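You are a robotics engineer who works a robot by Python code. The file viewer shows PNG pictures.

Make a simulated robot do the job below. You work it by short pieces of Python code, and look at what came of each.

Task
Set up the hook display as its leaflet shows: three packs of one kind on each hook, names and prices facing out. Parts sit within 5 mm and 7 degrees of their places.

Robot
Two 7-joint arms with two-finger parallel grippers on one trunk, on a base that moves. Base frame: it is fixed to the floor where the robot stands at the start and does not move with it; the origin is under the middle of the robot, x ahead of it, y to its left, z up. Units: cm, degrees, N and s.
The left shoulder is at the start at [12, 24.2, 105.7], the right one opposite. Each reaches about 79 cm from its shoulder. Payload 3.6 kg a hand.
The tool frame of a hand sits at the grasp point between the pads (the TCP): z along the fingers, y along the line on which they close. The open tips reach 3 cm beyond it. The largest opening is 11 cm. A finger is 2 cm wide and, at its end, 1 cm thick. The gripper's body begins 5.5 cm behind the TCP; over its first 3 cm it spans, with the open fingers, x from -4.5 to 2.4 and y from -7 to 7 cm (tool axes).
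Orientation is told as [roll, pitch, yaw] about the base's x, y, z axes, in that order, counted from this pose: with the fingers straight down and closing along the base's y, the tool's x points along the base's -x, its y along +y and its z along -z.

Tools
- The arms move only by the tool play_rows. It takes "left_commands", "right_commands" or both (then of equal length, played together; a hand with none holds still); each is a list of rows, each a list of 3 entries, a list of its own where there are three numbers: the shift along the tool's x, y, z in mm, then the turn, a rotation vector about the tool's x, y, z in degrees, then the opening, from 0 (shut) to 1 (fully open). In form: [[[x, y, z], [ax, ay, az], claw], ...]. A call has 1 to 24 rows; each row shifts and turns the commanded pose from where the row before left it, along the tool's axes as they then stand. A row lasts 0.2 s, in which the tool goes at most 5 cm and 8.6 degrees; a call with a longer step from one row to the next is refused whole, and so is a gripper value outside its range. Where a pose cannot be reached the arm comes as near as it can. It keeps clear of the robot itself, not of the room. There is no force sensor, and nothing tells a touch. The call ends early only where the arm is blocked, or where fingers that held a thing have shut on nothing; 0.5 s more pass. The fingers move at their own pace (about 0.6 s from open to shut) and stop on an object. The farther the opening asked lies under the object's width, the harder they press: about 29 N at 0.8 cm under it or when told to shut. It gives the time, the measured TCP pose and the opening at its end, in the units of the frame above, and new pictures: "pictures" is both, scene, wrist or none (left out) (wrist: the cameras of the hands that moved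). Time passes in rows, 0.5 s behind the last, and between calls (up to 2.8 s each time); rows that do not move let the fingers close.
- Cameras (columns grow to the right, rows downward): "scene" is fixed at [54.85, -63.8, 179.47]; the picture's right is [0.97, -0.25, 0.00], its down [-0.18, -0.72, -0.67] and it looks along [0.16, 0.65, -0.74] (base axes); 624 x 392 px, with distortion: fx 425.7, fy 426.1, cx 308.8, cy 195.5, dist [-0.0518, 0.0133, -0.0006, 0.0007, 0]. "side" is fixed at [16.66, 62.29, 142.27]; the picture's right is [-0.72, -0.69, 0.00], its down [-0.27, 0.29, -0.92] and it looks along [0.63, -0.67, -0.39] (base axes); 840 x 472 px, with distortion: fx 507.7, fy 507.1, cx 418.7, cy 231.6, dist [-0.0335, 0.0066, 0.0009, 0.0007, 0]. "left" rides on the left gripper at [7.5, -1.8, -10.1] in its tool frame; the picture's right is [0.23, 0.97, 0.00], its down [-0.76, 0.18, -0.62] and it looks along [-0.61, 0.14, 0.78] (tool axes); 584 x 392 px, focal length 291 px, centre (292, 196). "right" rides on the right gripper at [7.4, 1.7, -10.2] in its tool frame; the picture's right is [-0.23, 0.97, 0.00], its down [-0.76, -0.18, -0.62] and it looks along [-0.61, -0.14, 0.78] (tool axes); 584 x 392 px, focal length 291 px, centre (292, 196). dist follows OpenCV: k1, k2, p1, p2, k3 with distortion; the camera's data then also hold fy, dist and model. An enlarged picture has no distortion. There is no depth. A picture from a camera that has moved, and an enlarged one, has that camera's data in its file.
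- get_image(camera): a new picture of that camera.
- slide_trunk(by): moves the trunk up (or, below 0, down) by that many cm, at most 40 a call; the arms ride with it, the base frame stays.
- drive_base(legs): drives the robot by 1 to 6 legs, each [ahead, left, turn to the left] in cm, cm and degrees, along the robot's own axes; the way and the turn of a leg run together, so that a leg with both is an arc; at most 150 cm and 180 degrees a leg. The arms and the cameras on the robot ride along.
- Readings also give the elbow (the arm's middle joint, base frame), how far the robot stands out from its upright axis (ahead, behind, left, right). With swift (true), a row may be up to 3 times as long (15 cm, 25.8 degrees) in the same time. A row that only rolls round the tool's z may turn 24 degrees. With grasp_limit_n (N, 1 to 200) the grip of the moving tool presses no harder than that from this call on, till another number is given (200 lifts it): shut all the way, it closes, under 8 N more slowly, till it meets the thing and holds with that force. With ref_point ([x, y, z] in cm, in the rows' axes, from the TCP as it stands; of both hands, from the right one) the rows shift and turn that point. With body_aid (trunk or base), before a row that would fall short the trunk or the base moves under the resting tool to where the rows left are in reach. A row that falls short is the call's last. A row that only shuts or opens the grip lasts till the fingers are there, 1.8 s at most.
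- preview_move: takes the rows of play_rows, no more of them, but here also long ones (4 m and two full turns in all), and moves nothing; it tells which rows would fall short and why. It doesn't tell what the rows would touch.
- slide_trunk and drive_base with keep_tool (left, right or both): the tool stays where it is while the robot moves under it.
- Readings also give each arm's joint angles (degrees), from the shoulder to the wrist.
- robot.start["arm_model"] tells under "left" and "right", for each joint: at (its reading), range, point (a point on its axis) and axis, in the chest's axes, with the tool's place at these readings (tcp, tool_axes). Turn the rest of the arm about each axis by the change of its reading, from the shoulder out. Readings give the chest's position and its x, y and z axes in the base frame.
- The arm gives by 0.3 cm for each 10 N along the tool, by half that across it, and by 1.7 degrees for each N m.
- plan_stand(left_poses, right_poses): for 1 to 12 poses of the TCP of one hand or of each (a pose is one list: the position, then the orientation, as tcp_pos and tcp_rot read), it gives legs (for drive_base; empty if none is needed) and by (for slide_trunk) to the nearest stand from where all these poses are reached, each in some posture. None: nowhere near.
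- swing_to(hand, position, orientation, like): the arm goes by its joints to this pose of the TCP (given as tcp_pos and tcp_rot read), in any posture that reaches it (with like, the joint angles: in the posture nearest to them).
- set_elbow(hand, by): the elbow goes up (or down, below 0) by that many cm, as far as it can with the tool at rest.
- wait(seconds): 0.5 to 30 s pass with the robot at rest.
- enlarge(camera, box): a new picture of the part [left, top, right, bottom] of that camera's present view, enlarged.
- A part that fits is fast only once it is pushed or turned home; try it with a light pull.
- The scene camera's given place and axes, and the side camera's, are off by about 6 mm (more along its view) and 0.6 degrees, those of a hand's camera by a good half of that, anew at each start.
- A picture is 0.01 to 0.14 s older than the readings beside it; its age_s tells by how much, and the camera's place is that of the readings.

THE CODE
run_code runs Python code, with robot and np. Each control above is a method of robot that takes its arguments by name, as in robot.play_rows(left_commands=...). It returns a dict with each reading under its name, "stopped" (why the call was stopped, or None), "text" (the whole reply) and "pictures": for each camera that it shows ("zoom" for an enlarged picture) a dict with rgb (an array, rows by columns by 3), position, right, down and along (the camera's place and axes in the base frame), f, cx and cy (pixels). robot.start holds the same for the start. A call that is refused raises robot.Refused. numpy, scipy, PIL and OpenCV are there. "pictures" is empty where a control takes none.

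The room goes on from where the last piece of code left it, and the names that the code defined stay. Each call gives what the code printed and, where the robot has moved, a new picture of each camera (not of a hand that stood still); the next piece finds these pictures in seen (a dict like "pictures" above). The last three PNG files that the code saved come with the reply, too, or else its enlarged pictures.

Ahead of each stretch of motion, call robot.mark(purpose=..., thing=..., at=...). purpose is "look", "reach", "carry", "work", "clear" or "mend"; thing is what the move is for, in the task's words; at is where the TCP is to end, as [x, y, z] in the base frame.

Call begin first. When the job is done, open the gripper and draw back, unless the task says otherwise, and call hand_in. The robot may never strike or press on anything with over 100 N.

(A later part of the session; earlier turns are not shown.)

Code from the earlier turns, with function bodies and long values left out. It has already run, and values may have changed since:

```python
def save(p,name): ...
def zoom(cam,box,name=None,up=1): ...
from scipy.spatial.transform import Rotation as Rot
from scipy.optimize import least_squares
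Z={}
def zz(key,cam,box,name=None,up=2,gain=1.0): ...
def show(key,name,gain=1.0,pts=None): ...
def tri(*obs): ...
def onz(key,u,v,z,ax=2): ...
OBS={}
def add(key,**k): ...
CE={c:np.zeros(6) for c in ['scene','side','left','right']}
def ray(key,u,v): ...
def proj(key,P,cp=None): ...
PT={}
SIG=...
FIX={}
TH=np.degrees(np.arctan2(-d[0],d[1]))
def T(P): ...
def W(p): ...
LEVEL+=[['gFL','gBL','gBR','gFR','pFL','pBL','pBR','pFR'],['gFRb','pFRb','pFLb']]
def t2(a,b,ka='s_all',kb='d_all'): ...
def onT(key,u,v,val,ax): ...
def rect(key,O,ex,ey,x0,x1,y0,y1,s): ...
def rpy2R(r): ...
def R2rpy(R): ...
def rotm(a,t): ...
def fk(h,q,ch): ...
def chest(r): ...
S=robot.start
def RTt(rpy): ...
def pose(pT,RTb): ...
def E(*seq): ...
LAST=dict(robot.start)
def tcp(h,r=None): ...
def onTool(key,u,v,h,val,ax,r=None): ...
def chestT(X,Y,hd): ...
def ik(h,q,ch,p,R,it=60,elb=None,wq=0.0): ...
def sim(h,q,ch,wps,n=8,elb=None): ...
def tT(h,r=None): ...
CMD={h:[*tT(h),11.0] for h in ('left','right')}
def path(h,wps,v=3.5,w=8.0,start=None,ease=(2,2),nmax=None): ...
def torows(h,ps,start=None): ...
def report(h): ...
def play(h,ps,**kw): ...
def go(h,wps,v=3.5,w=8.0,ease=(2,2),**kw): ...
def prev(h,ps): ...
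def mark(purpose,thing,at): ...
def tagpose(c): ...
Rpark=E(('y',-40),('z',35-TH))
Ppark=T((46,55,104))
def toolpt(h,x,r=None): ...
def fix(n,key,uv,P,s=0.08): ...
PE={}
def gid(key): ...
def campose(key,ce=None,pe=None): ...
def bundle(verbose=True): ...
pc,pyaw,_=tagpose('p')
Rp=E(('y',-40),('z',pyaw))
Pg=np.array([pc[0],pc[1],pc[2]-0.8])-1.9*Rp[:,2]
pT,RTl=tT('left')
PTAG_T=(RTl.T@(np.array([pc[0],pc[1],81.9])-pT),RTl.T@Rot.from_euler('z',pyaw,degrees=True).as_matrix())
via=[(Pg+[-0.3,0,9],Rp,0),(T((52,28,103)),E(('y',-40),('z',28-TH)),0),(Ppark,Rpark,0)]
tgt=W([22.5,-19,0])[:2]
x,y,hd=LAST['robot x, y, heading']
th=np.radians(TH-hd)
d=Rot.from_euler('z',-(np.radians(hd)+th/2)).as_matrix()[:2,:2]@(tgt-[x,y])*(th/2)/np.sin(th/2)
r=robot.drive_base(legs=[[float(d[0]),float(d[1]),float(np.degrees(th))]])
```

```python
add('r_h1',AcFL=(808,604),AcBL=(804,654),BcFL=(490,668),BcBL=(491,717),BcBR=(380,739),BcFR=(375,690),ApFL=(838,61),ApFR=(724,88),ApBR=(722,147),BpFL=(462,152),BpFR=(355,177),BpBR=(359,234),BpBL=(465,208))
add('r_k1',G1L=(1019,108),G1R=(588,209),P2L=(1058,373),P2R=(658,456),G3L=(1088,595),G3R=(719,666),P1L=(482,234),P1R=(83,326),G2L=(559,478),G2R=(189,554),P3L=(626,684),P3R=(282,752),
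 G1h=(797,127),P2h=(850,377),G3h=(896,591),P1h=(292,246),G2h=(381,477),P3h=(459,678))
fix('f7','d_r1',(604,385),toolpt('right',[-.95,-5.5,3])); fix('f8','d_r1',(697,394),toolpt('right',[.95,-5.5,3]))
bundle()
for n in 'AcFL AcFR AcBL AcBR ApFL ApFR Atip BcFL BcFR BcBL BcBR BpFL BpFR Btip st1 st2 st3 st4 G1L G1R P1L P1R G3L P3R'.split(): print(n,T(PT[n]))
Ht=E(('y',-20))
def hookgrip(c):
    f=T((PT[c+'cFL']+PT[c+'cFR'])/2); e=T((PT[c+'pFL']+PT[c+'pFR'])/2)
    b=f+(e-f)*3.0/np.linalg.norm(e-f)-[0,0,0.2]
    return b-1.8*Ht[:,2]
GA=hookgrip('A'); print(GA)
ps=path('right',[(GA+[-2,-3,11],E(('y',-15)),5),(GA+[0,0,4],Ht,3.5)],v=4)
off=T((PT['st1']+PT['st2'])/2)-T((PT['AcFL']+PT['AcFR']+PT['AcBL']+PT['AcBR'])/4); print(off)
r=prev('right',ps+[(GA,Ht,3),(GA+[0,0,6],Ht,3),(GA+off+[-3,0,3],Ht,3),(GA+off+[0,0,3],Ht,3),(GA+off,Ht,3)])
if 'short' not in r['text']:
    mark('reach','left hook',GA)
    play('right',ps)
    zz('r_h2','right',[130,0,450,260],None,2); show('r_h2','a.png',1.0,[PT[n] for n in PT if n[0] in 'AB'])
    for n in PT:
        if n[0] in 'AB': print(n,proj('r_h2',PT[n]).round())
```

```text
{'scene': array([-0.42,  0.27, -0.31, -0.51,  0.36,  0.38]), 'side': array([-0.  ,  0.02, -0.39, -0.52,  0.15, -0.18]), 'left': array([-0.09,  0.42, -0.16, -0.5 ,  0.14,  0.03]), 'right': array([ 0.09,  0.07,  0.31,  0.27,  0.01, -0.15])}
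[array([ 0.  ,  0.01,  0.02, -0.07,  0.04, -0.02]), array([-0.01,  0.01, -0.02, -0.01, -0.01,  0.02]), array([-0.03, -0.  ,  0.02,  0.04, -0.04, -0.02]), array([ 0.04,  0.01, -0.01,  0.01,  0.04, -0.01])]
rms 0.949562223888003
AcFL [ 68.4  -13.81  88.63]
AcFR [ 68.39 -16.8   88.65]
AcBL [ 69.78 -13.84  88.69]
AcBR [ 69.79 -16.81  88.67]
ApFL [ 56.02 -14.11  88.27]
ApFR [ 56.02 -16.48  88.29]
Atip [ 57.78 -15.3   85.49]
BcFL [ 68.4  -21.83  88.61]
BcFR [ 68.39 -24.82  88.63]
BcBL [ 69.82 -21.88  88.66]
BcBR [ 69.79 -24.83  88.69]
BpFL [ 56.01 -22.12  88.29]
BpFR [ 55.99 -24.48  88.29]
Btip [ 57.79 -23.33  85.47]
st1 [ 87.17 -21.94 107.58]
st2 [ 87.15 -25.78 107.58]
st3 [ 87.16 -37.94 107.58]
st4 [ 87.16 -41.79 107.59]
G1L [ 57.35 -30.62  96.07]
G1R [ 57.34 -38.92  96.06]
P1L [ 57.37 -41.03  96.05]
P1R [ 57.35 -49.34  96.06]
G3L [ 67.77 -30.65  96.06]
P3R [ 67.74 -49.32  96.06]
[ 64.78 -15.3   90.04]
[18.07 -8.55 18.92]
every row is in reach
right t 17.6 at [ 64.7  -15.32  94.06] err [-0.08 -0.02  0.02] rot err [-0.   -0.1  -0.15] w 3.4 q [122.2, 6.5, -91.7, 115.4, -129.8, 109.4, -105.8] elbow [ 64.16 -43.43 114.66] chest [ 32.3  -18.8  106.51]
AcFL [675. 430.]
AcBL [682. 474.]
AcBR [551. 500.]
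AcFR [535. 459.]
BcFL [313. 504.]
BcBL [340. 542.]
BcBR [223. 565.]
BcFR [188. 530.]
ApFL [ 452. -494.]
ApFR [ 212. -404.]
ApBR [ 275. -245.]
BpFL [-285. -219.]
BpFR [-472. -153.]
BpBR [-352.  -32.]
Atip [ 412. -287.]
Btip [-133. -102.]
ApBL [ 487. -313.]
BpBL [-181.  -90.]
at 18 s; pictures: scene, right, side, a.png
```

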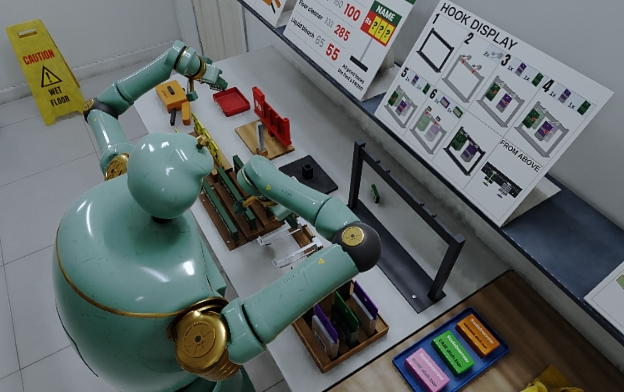

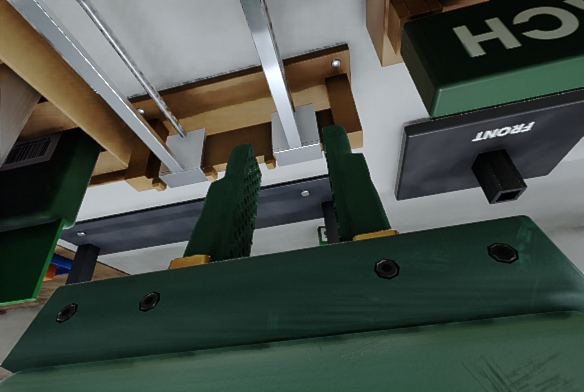

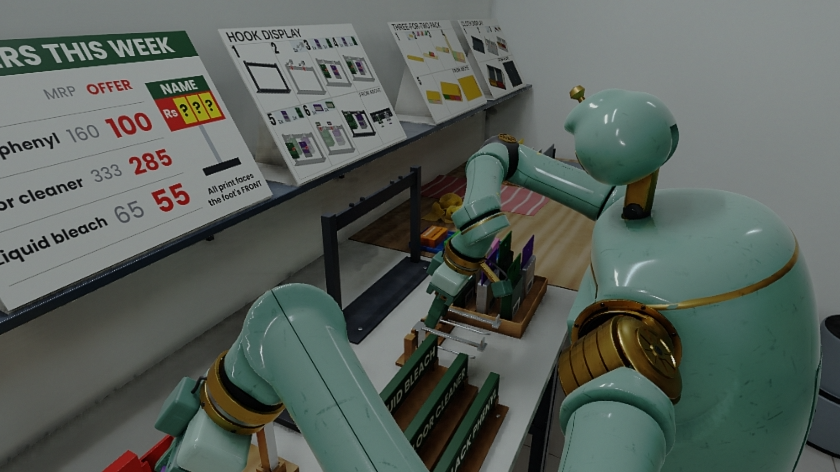

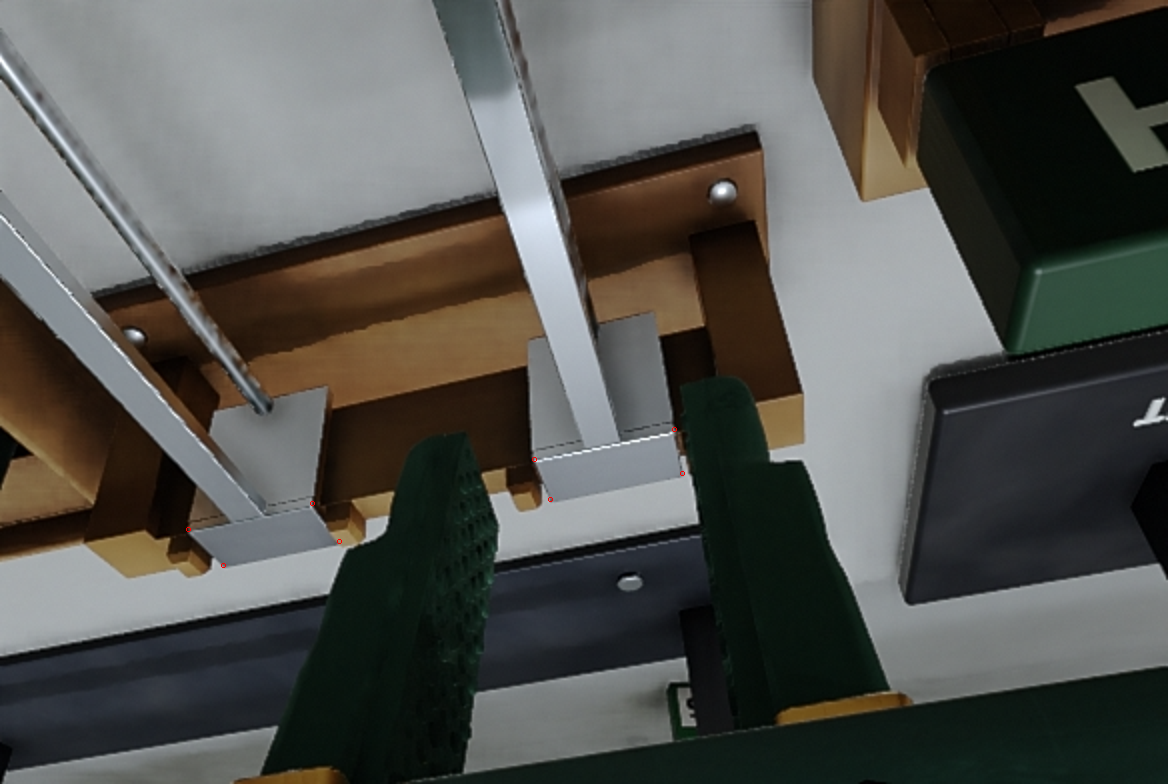

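```python
for a,b in zip([(686,154),(765,255),(848,365),(930,476)],[(261,348),(345,254),(429,160),(502,77)]): print(t2(a,b,'s_hook','d_hook'))
go('right',[(GA,Ht,2.2)],v=2)
zz('r_h3','right',[220,90,380,230],'a.png',2)
play('right',[(GA,Ht,0)],grasp_limit_n=200)
zz('r_h4','right',[220,90,380,230],'b.png',2)
zz('d_h4','side',[385,290,525,370],'c.png',1.5,1.4)
```

```text
(array([ 69.12, -13.36,  89.09]), [0.05, 0.05])
(array([ 69.17, -17.3 ,  89.05]), [0.03, 0.03])
(array([ 69.14, -21.41,  89.08]), [0.04, 0.04])
(array([ 69.13, -25.34,  89.05]), [0.07, 0.07])
right t 19.0 at [ 64.78 -15.43  89.97] err [-0.   -0.13 -0.07] rot err [-0.09 -0.1  -0.19] w 2.38 q [117.3, 6.0, -95.4, 116.3, -134.9, 107.5, -103.0] elbow [ 65.11 -43.04 111.79] chest [ 32.27 -18.79 106.51]
right t 20.3 at [ 64.77 -15.48  90.  ] err [-0.02 -0.18 -0.04] rot err [-0.09  0.   -0.09] w 0.7 q [117.4, 6.1, -95.3, 116.4, -134.8, 107.5, -103.0] elbow [ 65.11 -43.04 111.79] chest [ 32.3  -18.79 106.5 ]
at 20 s; pictures: scene, right, side, a.png, b.png, c.png
```

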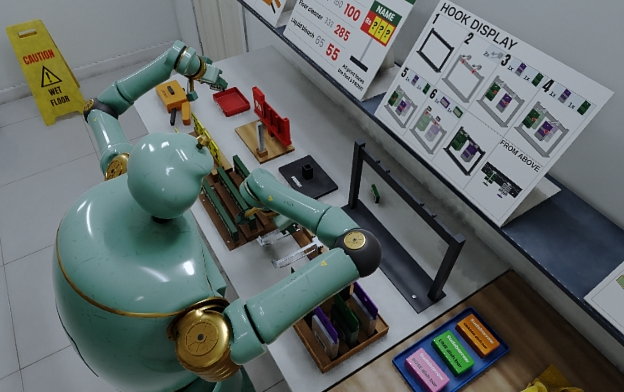

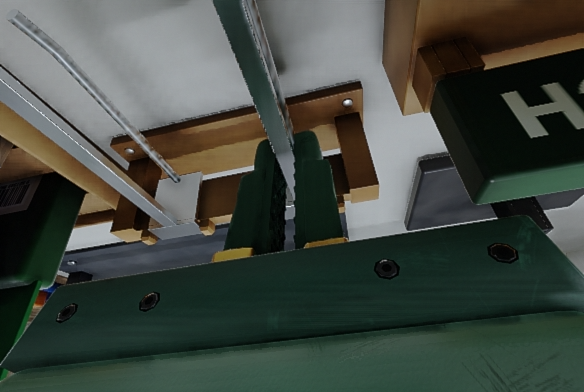

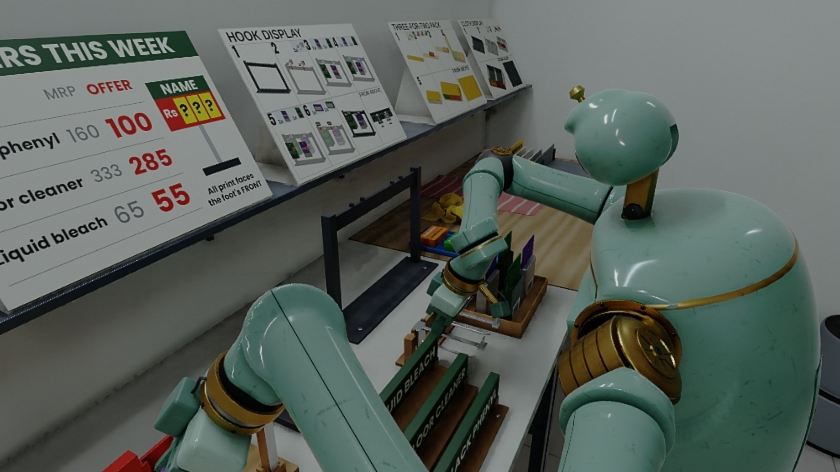

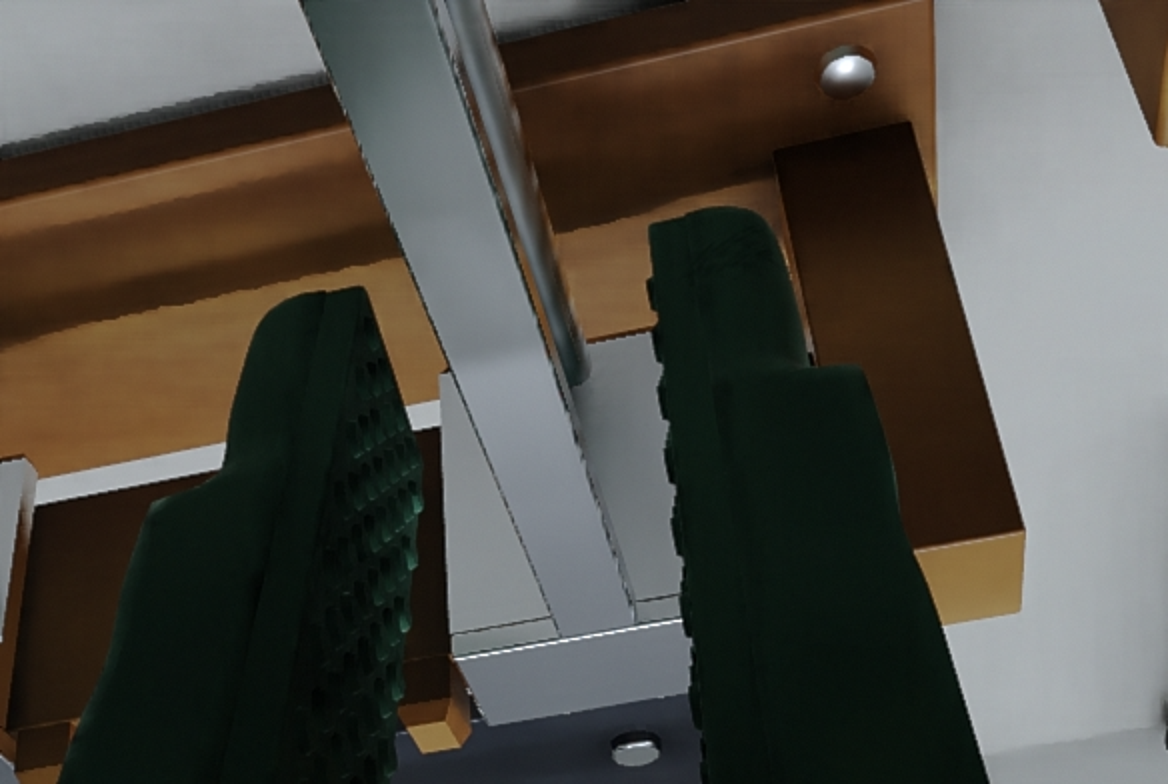

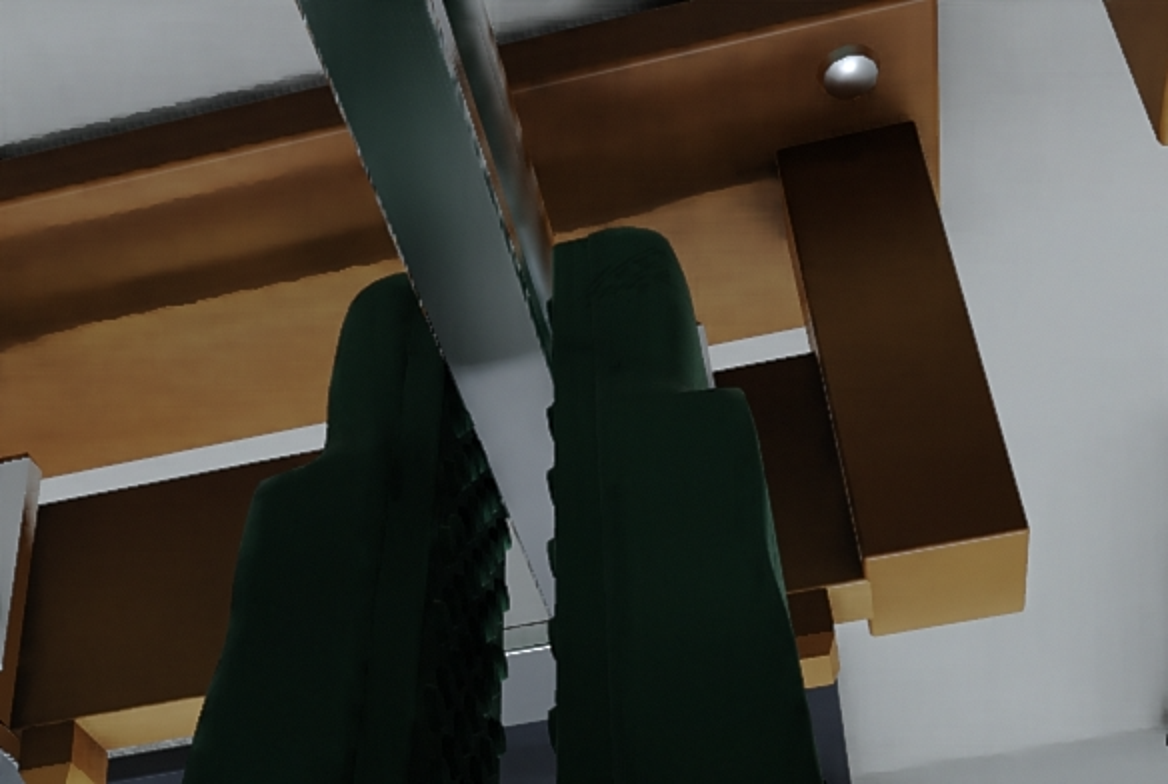

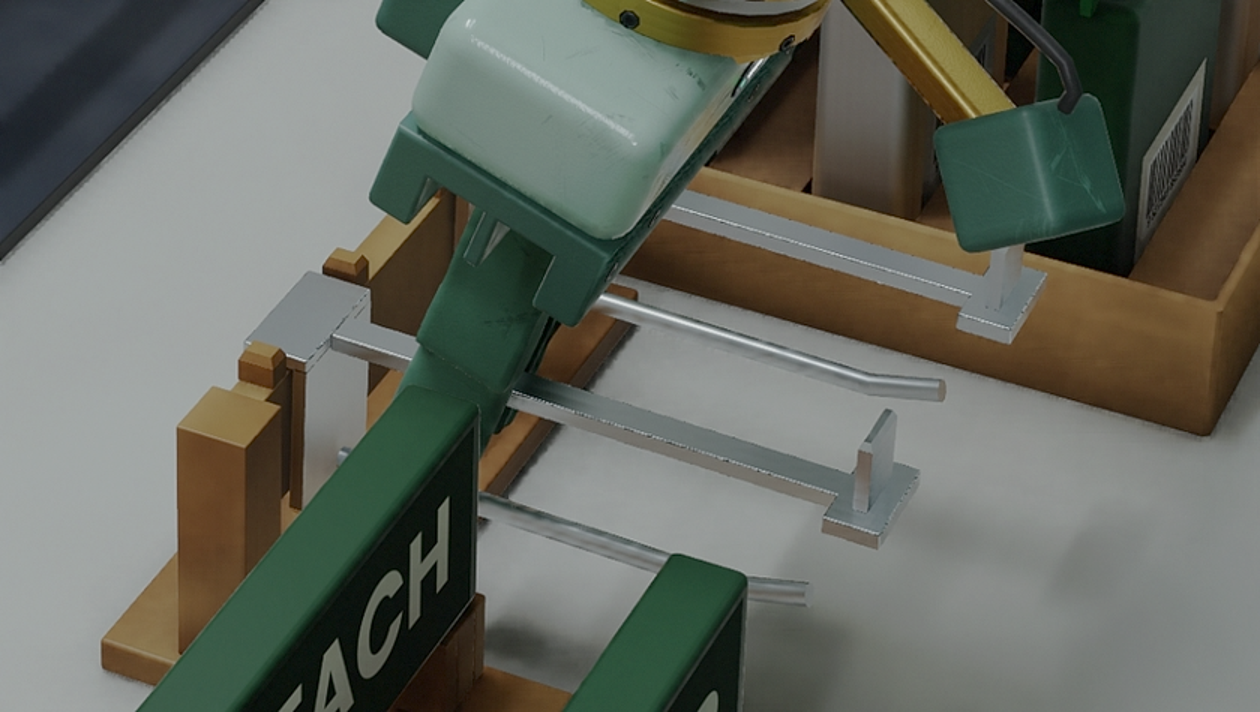

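```python
GRIP=tT('right')
Hl=E(('y',-18.6))
def hookplace(G,cap,off,R=Hl):
    return cap+off+R@Ht.T@(G-cap)
capA=np.array([69.09,-15.32,88.66]); offA=np.array([18.07,-8.54,18.51])
PA=hookplace(GA,capA,offA); print(PA)
mark('carry','left hook',PA)
go('right',[(GA+[0,0,5],Ht,0),(PA+[-7,3,-1],Hl,0),(PA+[-0.4,0,3.4],Hl,0)],v=3.2,ease=(3,3))
def hookpts(c,grip):
    p,R=tT('right'); return [W(p+R@grip[1].T@(T(PT[n])-grip[0])) for n in PT if n[0]==c]
st=[PT['st%d'%i] for i in (1,2,3,4)]
zz('r_h5','right',[200,70,400,230],None,2); show('r_h5','a.png',1.5,st+hookpts('A',GRIP))
zz('d_h5','side',[325,165,425,225],None,1.5); show('d_h5','b.png',1.7,st+hookpts('A',GRIP))
zz('s_h5','scene',[335,130,439,200],None,2); show('s_h5','c.png',1.5,st+hookpts('A',GRIP))
```

```text
[ 82.89 -23.84 108.66]
right t 23.4 at [ 82.42 -24.03 112.02] err [-0.07 -0.19 -0.04] rot err [-0.09  0.2   0.01] w 0.7 q [138.8, 12.9, -94.5, 71.3, -114.3, 114.1, -159.3] elbow [ 60.43 -46.8  122.33] chest [ 32.27 -18.82 106.41]
at 23 s; pictures: scene, right, side, a.png, b.png, c.png
```

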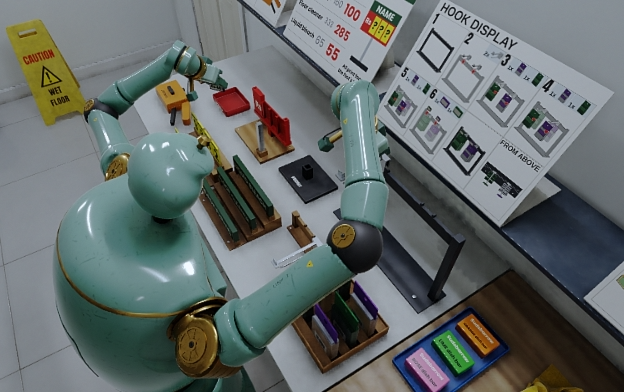

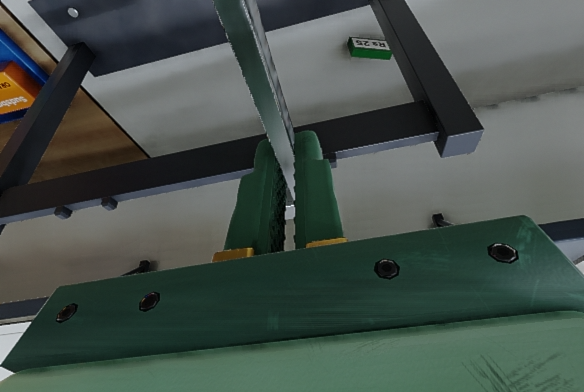

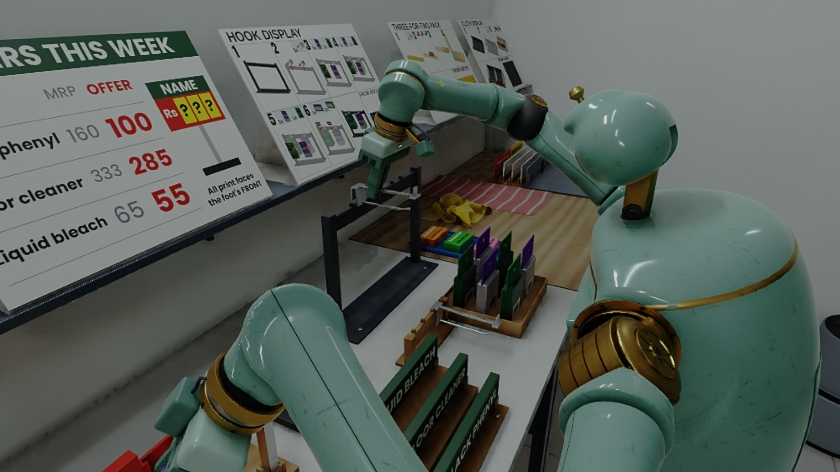

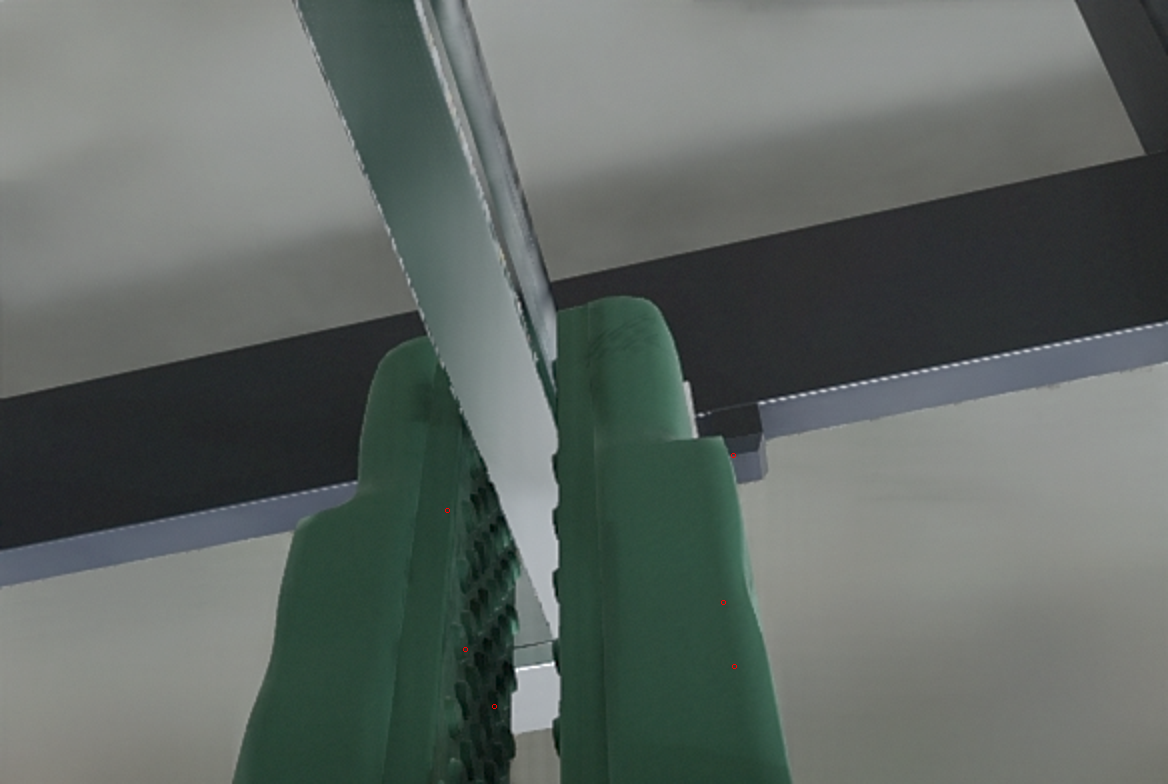

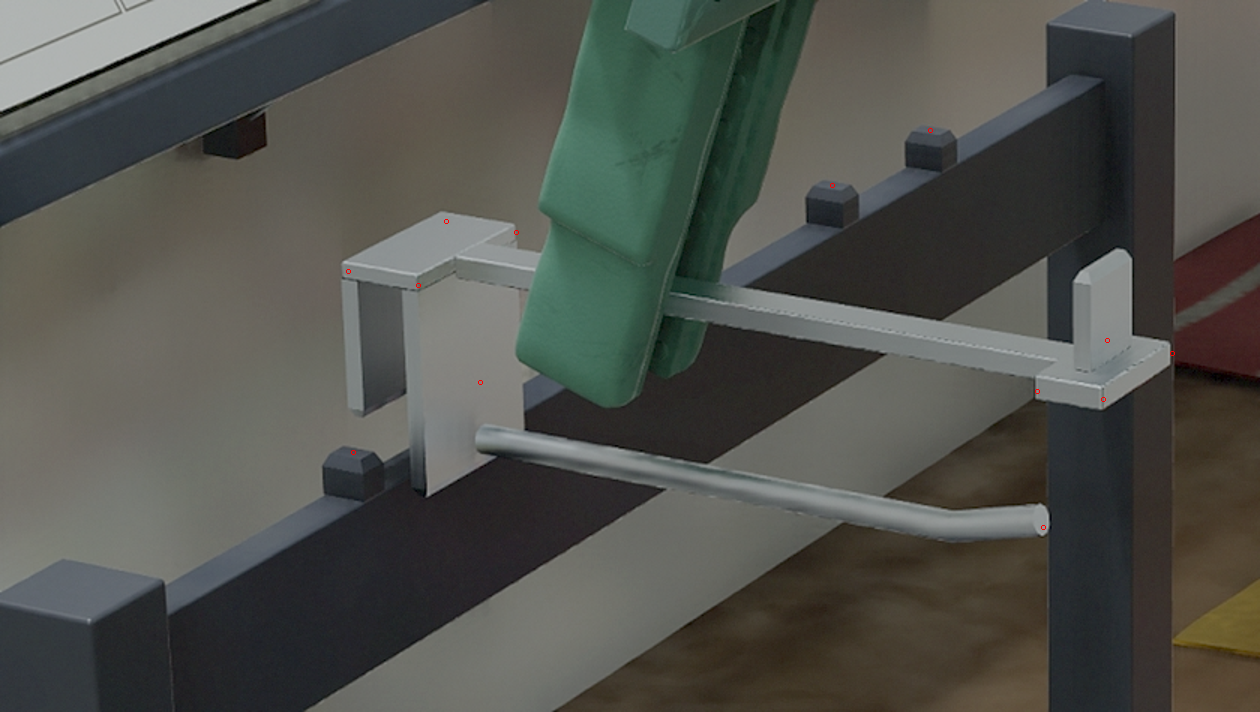

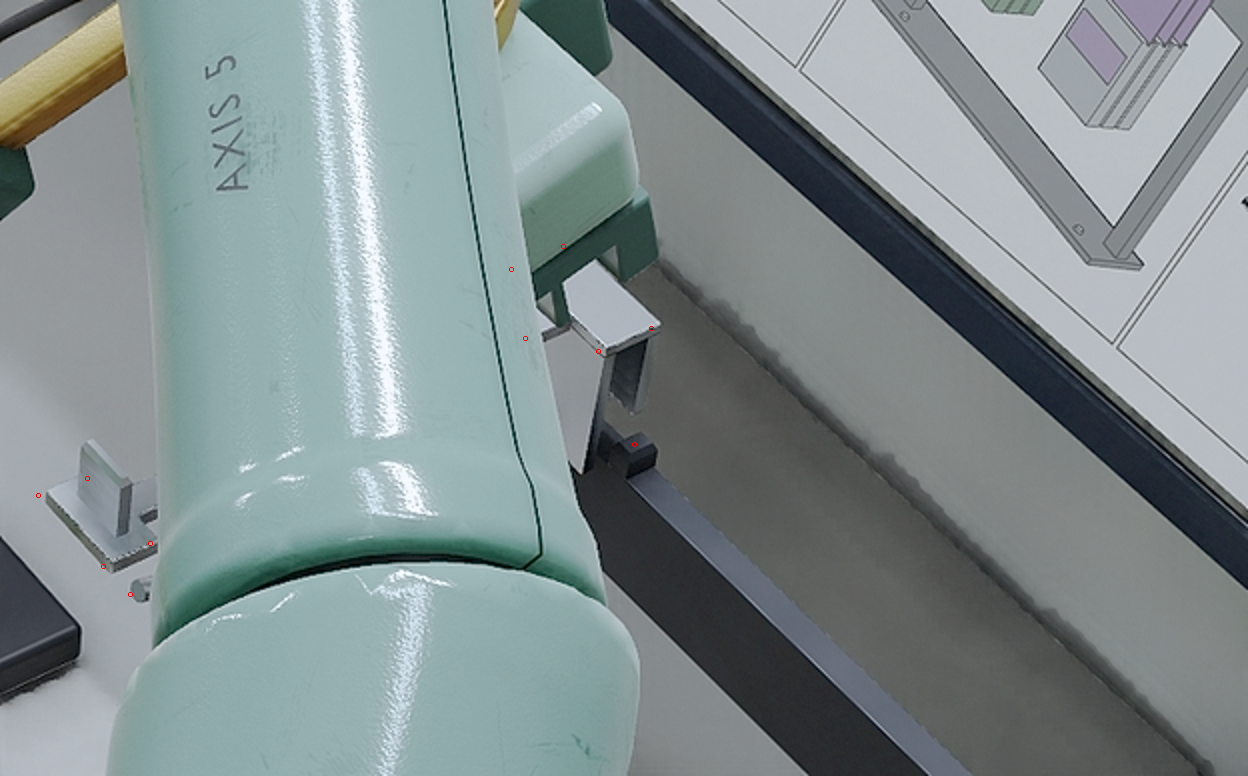

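```python
for n,a,b in [('cFR',(606,350),(516,224)),('cBR',(660,324),(443,211)),('pFL',(45,494),(1102,387)),('pFR',(111,565),(1170,343)),('tip',(138,590),(1041,520))]: print(n,t2(a,b,'s_h5','d_h5'))
for n,p in zip([n for n in PT if n[0]=='A'],hookpts('A',GRIP)): print(n,T(p))
for uv in [(341,263),(417,277),(348,409),(363,413),(358,416),(411,484),(426,497),(357,281),(403,290)]: print(uv,onT('d_h5',*uv,-22.4,1))
for uv in [(324,497),(361,503)]: print(uv,onT('d_h5',*uv,-21.63,1))
zz('r_f1','right',[330,20,500,170],None,2); show('r_f1','a.png',1.6,[PT[n] for n in PT if n[:2]=='Lp' or n[0]=='g'])
zz('r_f3','right',[30,170,140,240],None,2); show('r_f3','b.png',1.8,st)
for n in PT:
    if n[:2]=='Lp' or n[0]=='g': print(n,proj('r_f1',PT[n]).round())
print(proj('r_f3',st[2]),proj('r_f3',st[3]))
```

```text
cFR (array([ 86.09, -25.47, 110.67]), [0.0, 0.0])
cBR (array([ 87.54, -25.46, 110.69]), [0.01, 0.01])
pFL (array([ 73.71, -22.82, 110.68]), [0.03, 0.03])
pFR (array([ 73.72, -25.17, 110.67]), [0.01, 0.01])
tip (array([ 75.42, -23.94, 107.81]), [0.02, 0.02])
AcFL [ 86.01 -22.36 110.55]
AcBL [ 87.4  -22.38 110.57]
AcBR [ 87.41 -25.35 110.55]
AcFR [ 86.01 -25.34 110.57]
ApFL [ 73.62 -22.68 110.54]
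ApFR [ 73.63 -25.05 110.55]
ApBR [ 74.77 -25.04 110.58]
Atip [ 75.31 -23.86 107.71]
ApBL [ 74.82 -22.74 110.45]
(341, 263) [ 87.53 -22.4  110.69]
(417, 277) [ 86.06 -22.4  110.68]
(348, 409) [ 87.55 -22.4  108.14]
(363, 413) [ 87.25 -22.4  108.12]
(358, 416) [ 87.36 -22.4  108.05]
(411, 484) [ 86.37 -22.4  107.02]
(426, 497) [ 86.08 -22.4  106.84]
(357, 281) [ 87.24 -22.4  110.42]
(403, 290) [ 86.34 -22.4  110.41]
(324, 497) [ 87.58 -21.63 106.84]
(361, 503) [ 86.85 -21.63 106.86]
LpFL [925. 560.]
LpBL [883. 673.]
LpBR [707. 709.]
LpFR [741. 597.]
gFL [460. 167.]
gBL [445. 204.]
gBR [245. 185.]
gFR [256. 147.]
gFRb [235.  82.]
[818.52 399.08] [322.47 494.63]
at 23 s; pictures: a.png, b.png
```

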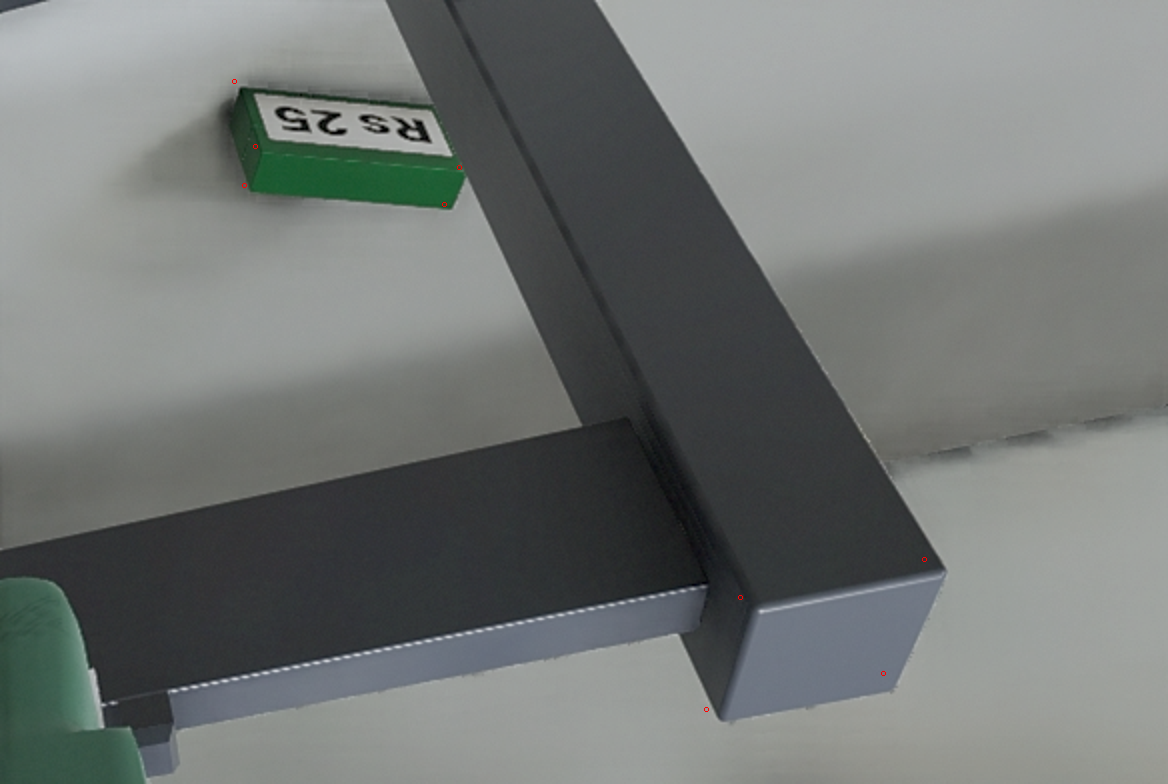

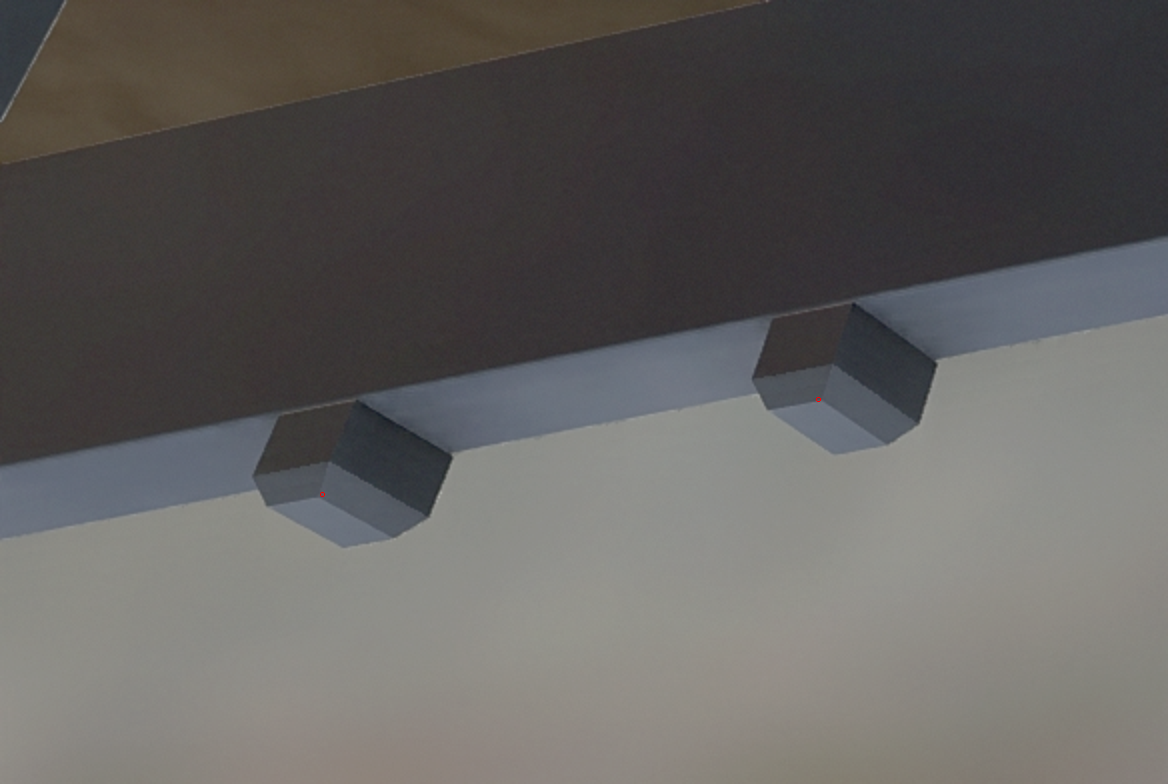

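```python
c=CMD['right'][0].copy()
go('right',[(c+[0.38,0.11,-0.7],Hl,0),(c+[0.38,0.11,-3.6],Hl,0)],v=0.9,ease=(1,2))
zz('d_h6','side',[325,175,425,235],'a.png',1.5,1.7)
zz('s_h6','scene',[335,130,439,200],'b.png',2,1.5)
```

```text
right t 24.9 at [ 82.8  -23.86 108.51] err [-0.07 -0.13  0.05] rot err [0.   0.   0.05] w 0.7 q [134.2, 14.3, -93.0, 75.7, -117.6, 111.9, -155.0] elbow [ 61.61 -47.8  120.22] chest [ 32.32 -18.72 106.33]
at 25 s; pictures: scene, right, side, a.png, b.png
```

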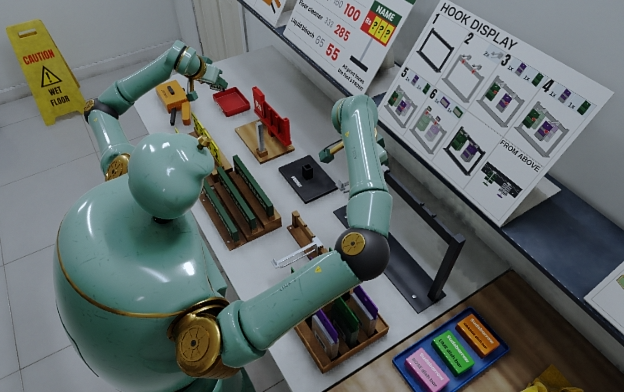

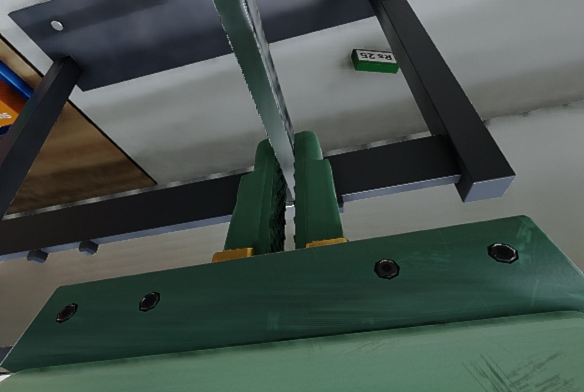

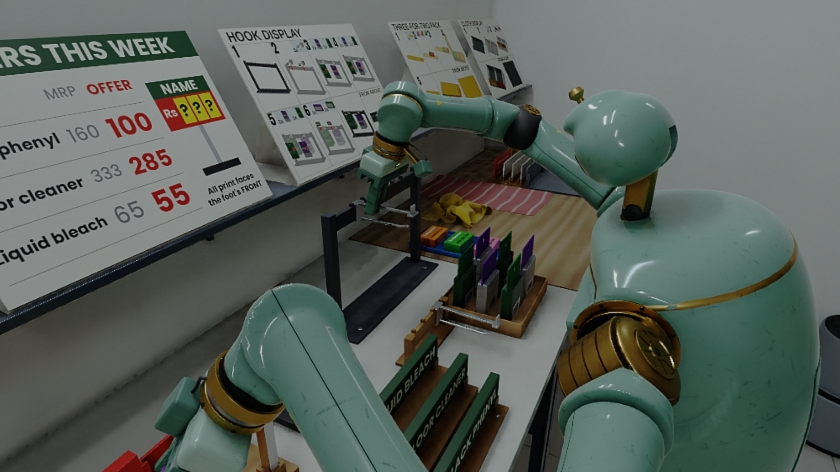

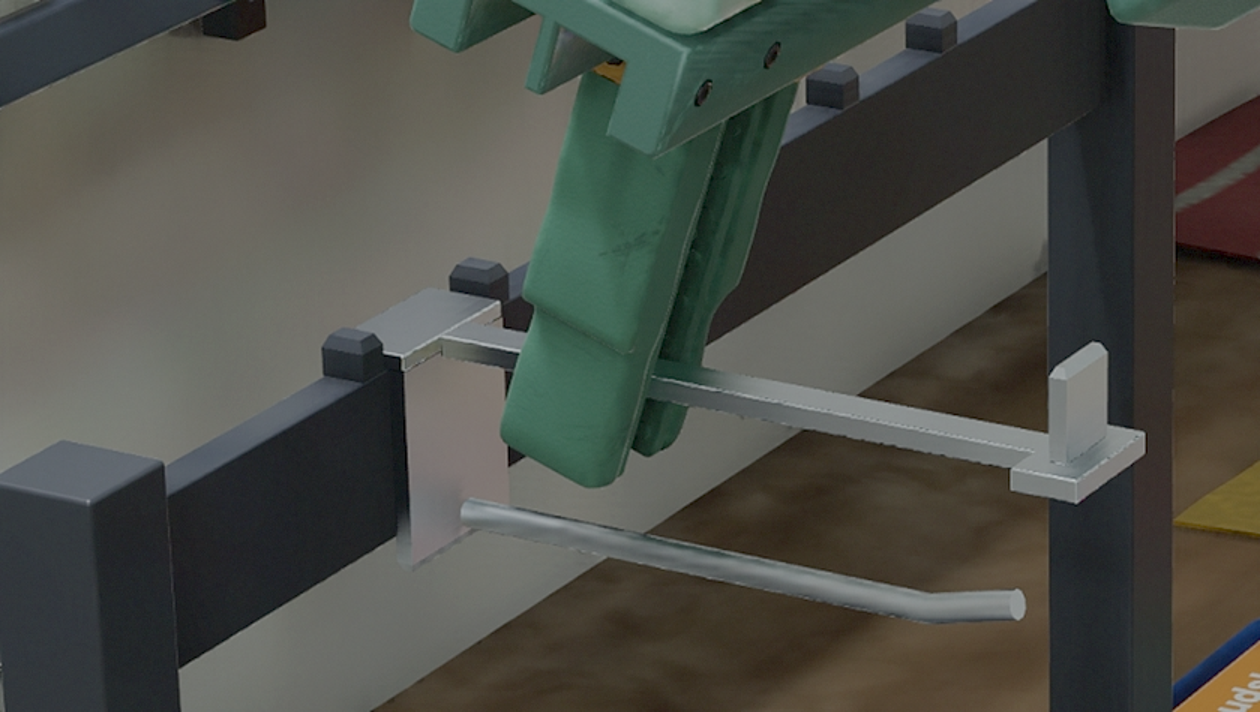

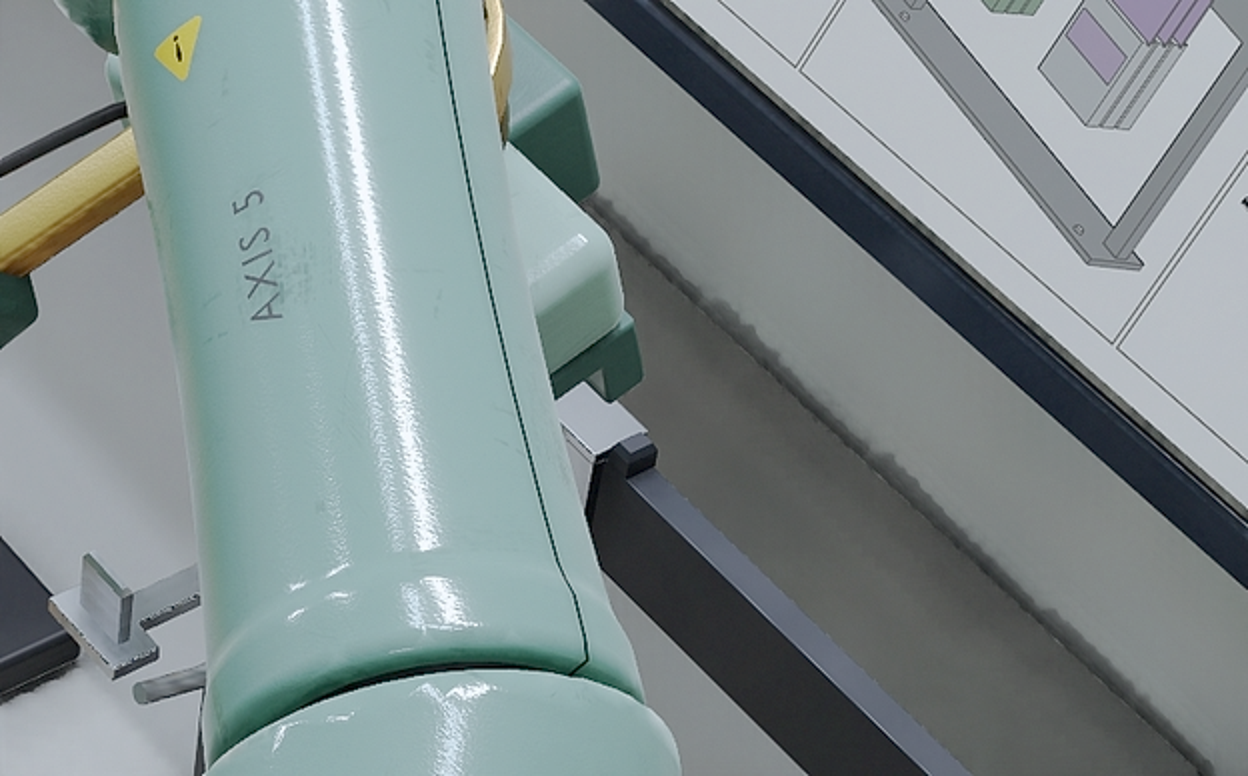

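```python
P,e=t2((597,456),(500,301),'s_h6','d_h6'); print(P,e)
assert abs(P[2]-107.13)<0.1
PA_done=CMD['right'][0].copy()
GB=hookgrip('B')+[0,0.1,0]; print(GB)
mark('clear','left hook',PA_done+[-1.5,0,5])
play('right',[(PA_done,Hl,3.2)])
mark('reach','right hook',GB)
go('right',[(PA_done+[-1.5,0,5],Hl,3.2),(np.array([70,-23.4,113]),Ht,3.2),(GB+[0,0,12],Ht,3.2),(GB,Ht,2.4)],v=3.6,ease=(2,3))
zz('r_h7','right',[220,90,380,230],'a.png',2)
zz('d_h7','side',[325,175,425,235],'b.png',1.5,1.7)
zz('s_h7','scene',[320,135,424,200],'c.png',2,1.5)
```

```text
[ 86.52 -25.36 107.18] [0.02, 0.02]
[ 64.78 -23.22  90.03]
right t 25.5 at [ 82.88 -23.93 108.42] err [ 0.01 -0.2  -0.04] rot err [ 0.   -0.1   0.05] w 3.2 q [134.2, 14.5, -93.0, 75.9, -117.6, 111.7, -154.9] elbow [ 61.53 -47.96 119.99] chest [ 32.33 -18.71 106.33]
right t 29.1 at [ 64.85 -23.41  90.16] err [ 0.07 -0.19  0.13] rot err [-0.28 -0.1  -0.16] w 2.3 q [118.3, 21.2, -96.5, 129.2, -135.4, 106.5, -104.8] elbow [ 63.77 -51.51 112.06] chest [ 32.31 -18.69 106.39]
at 29 s; pictures: scene, right, side, a.png, b.png, c.png
```

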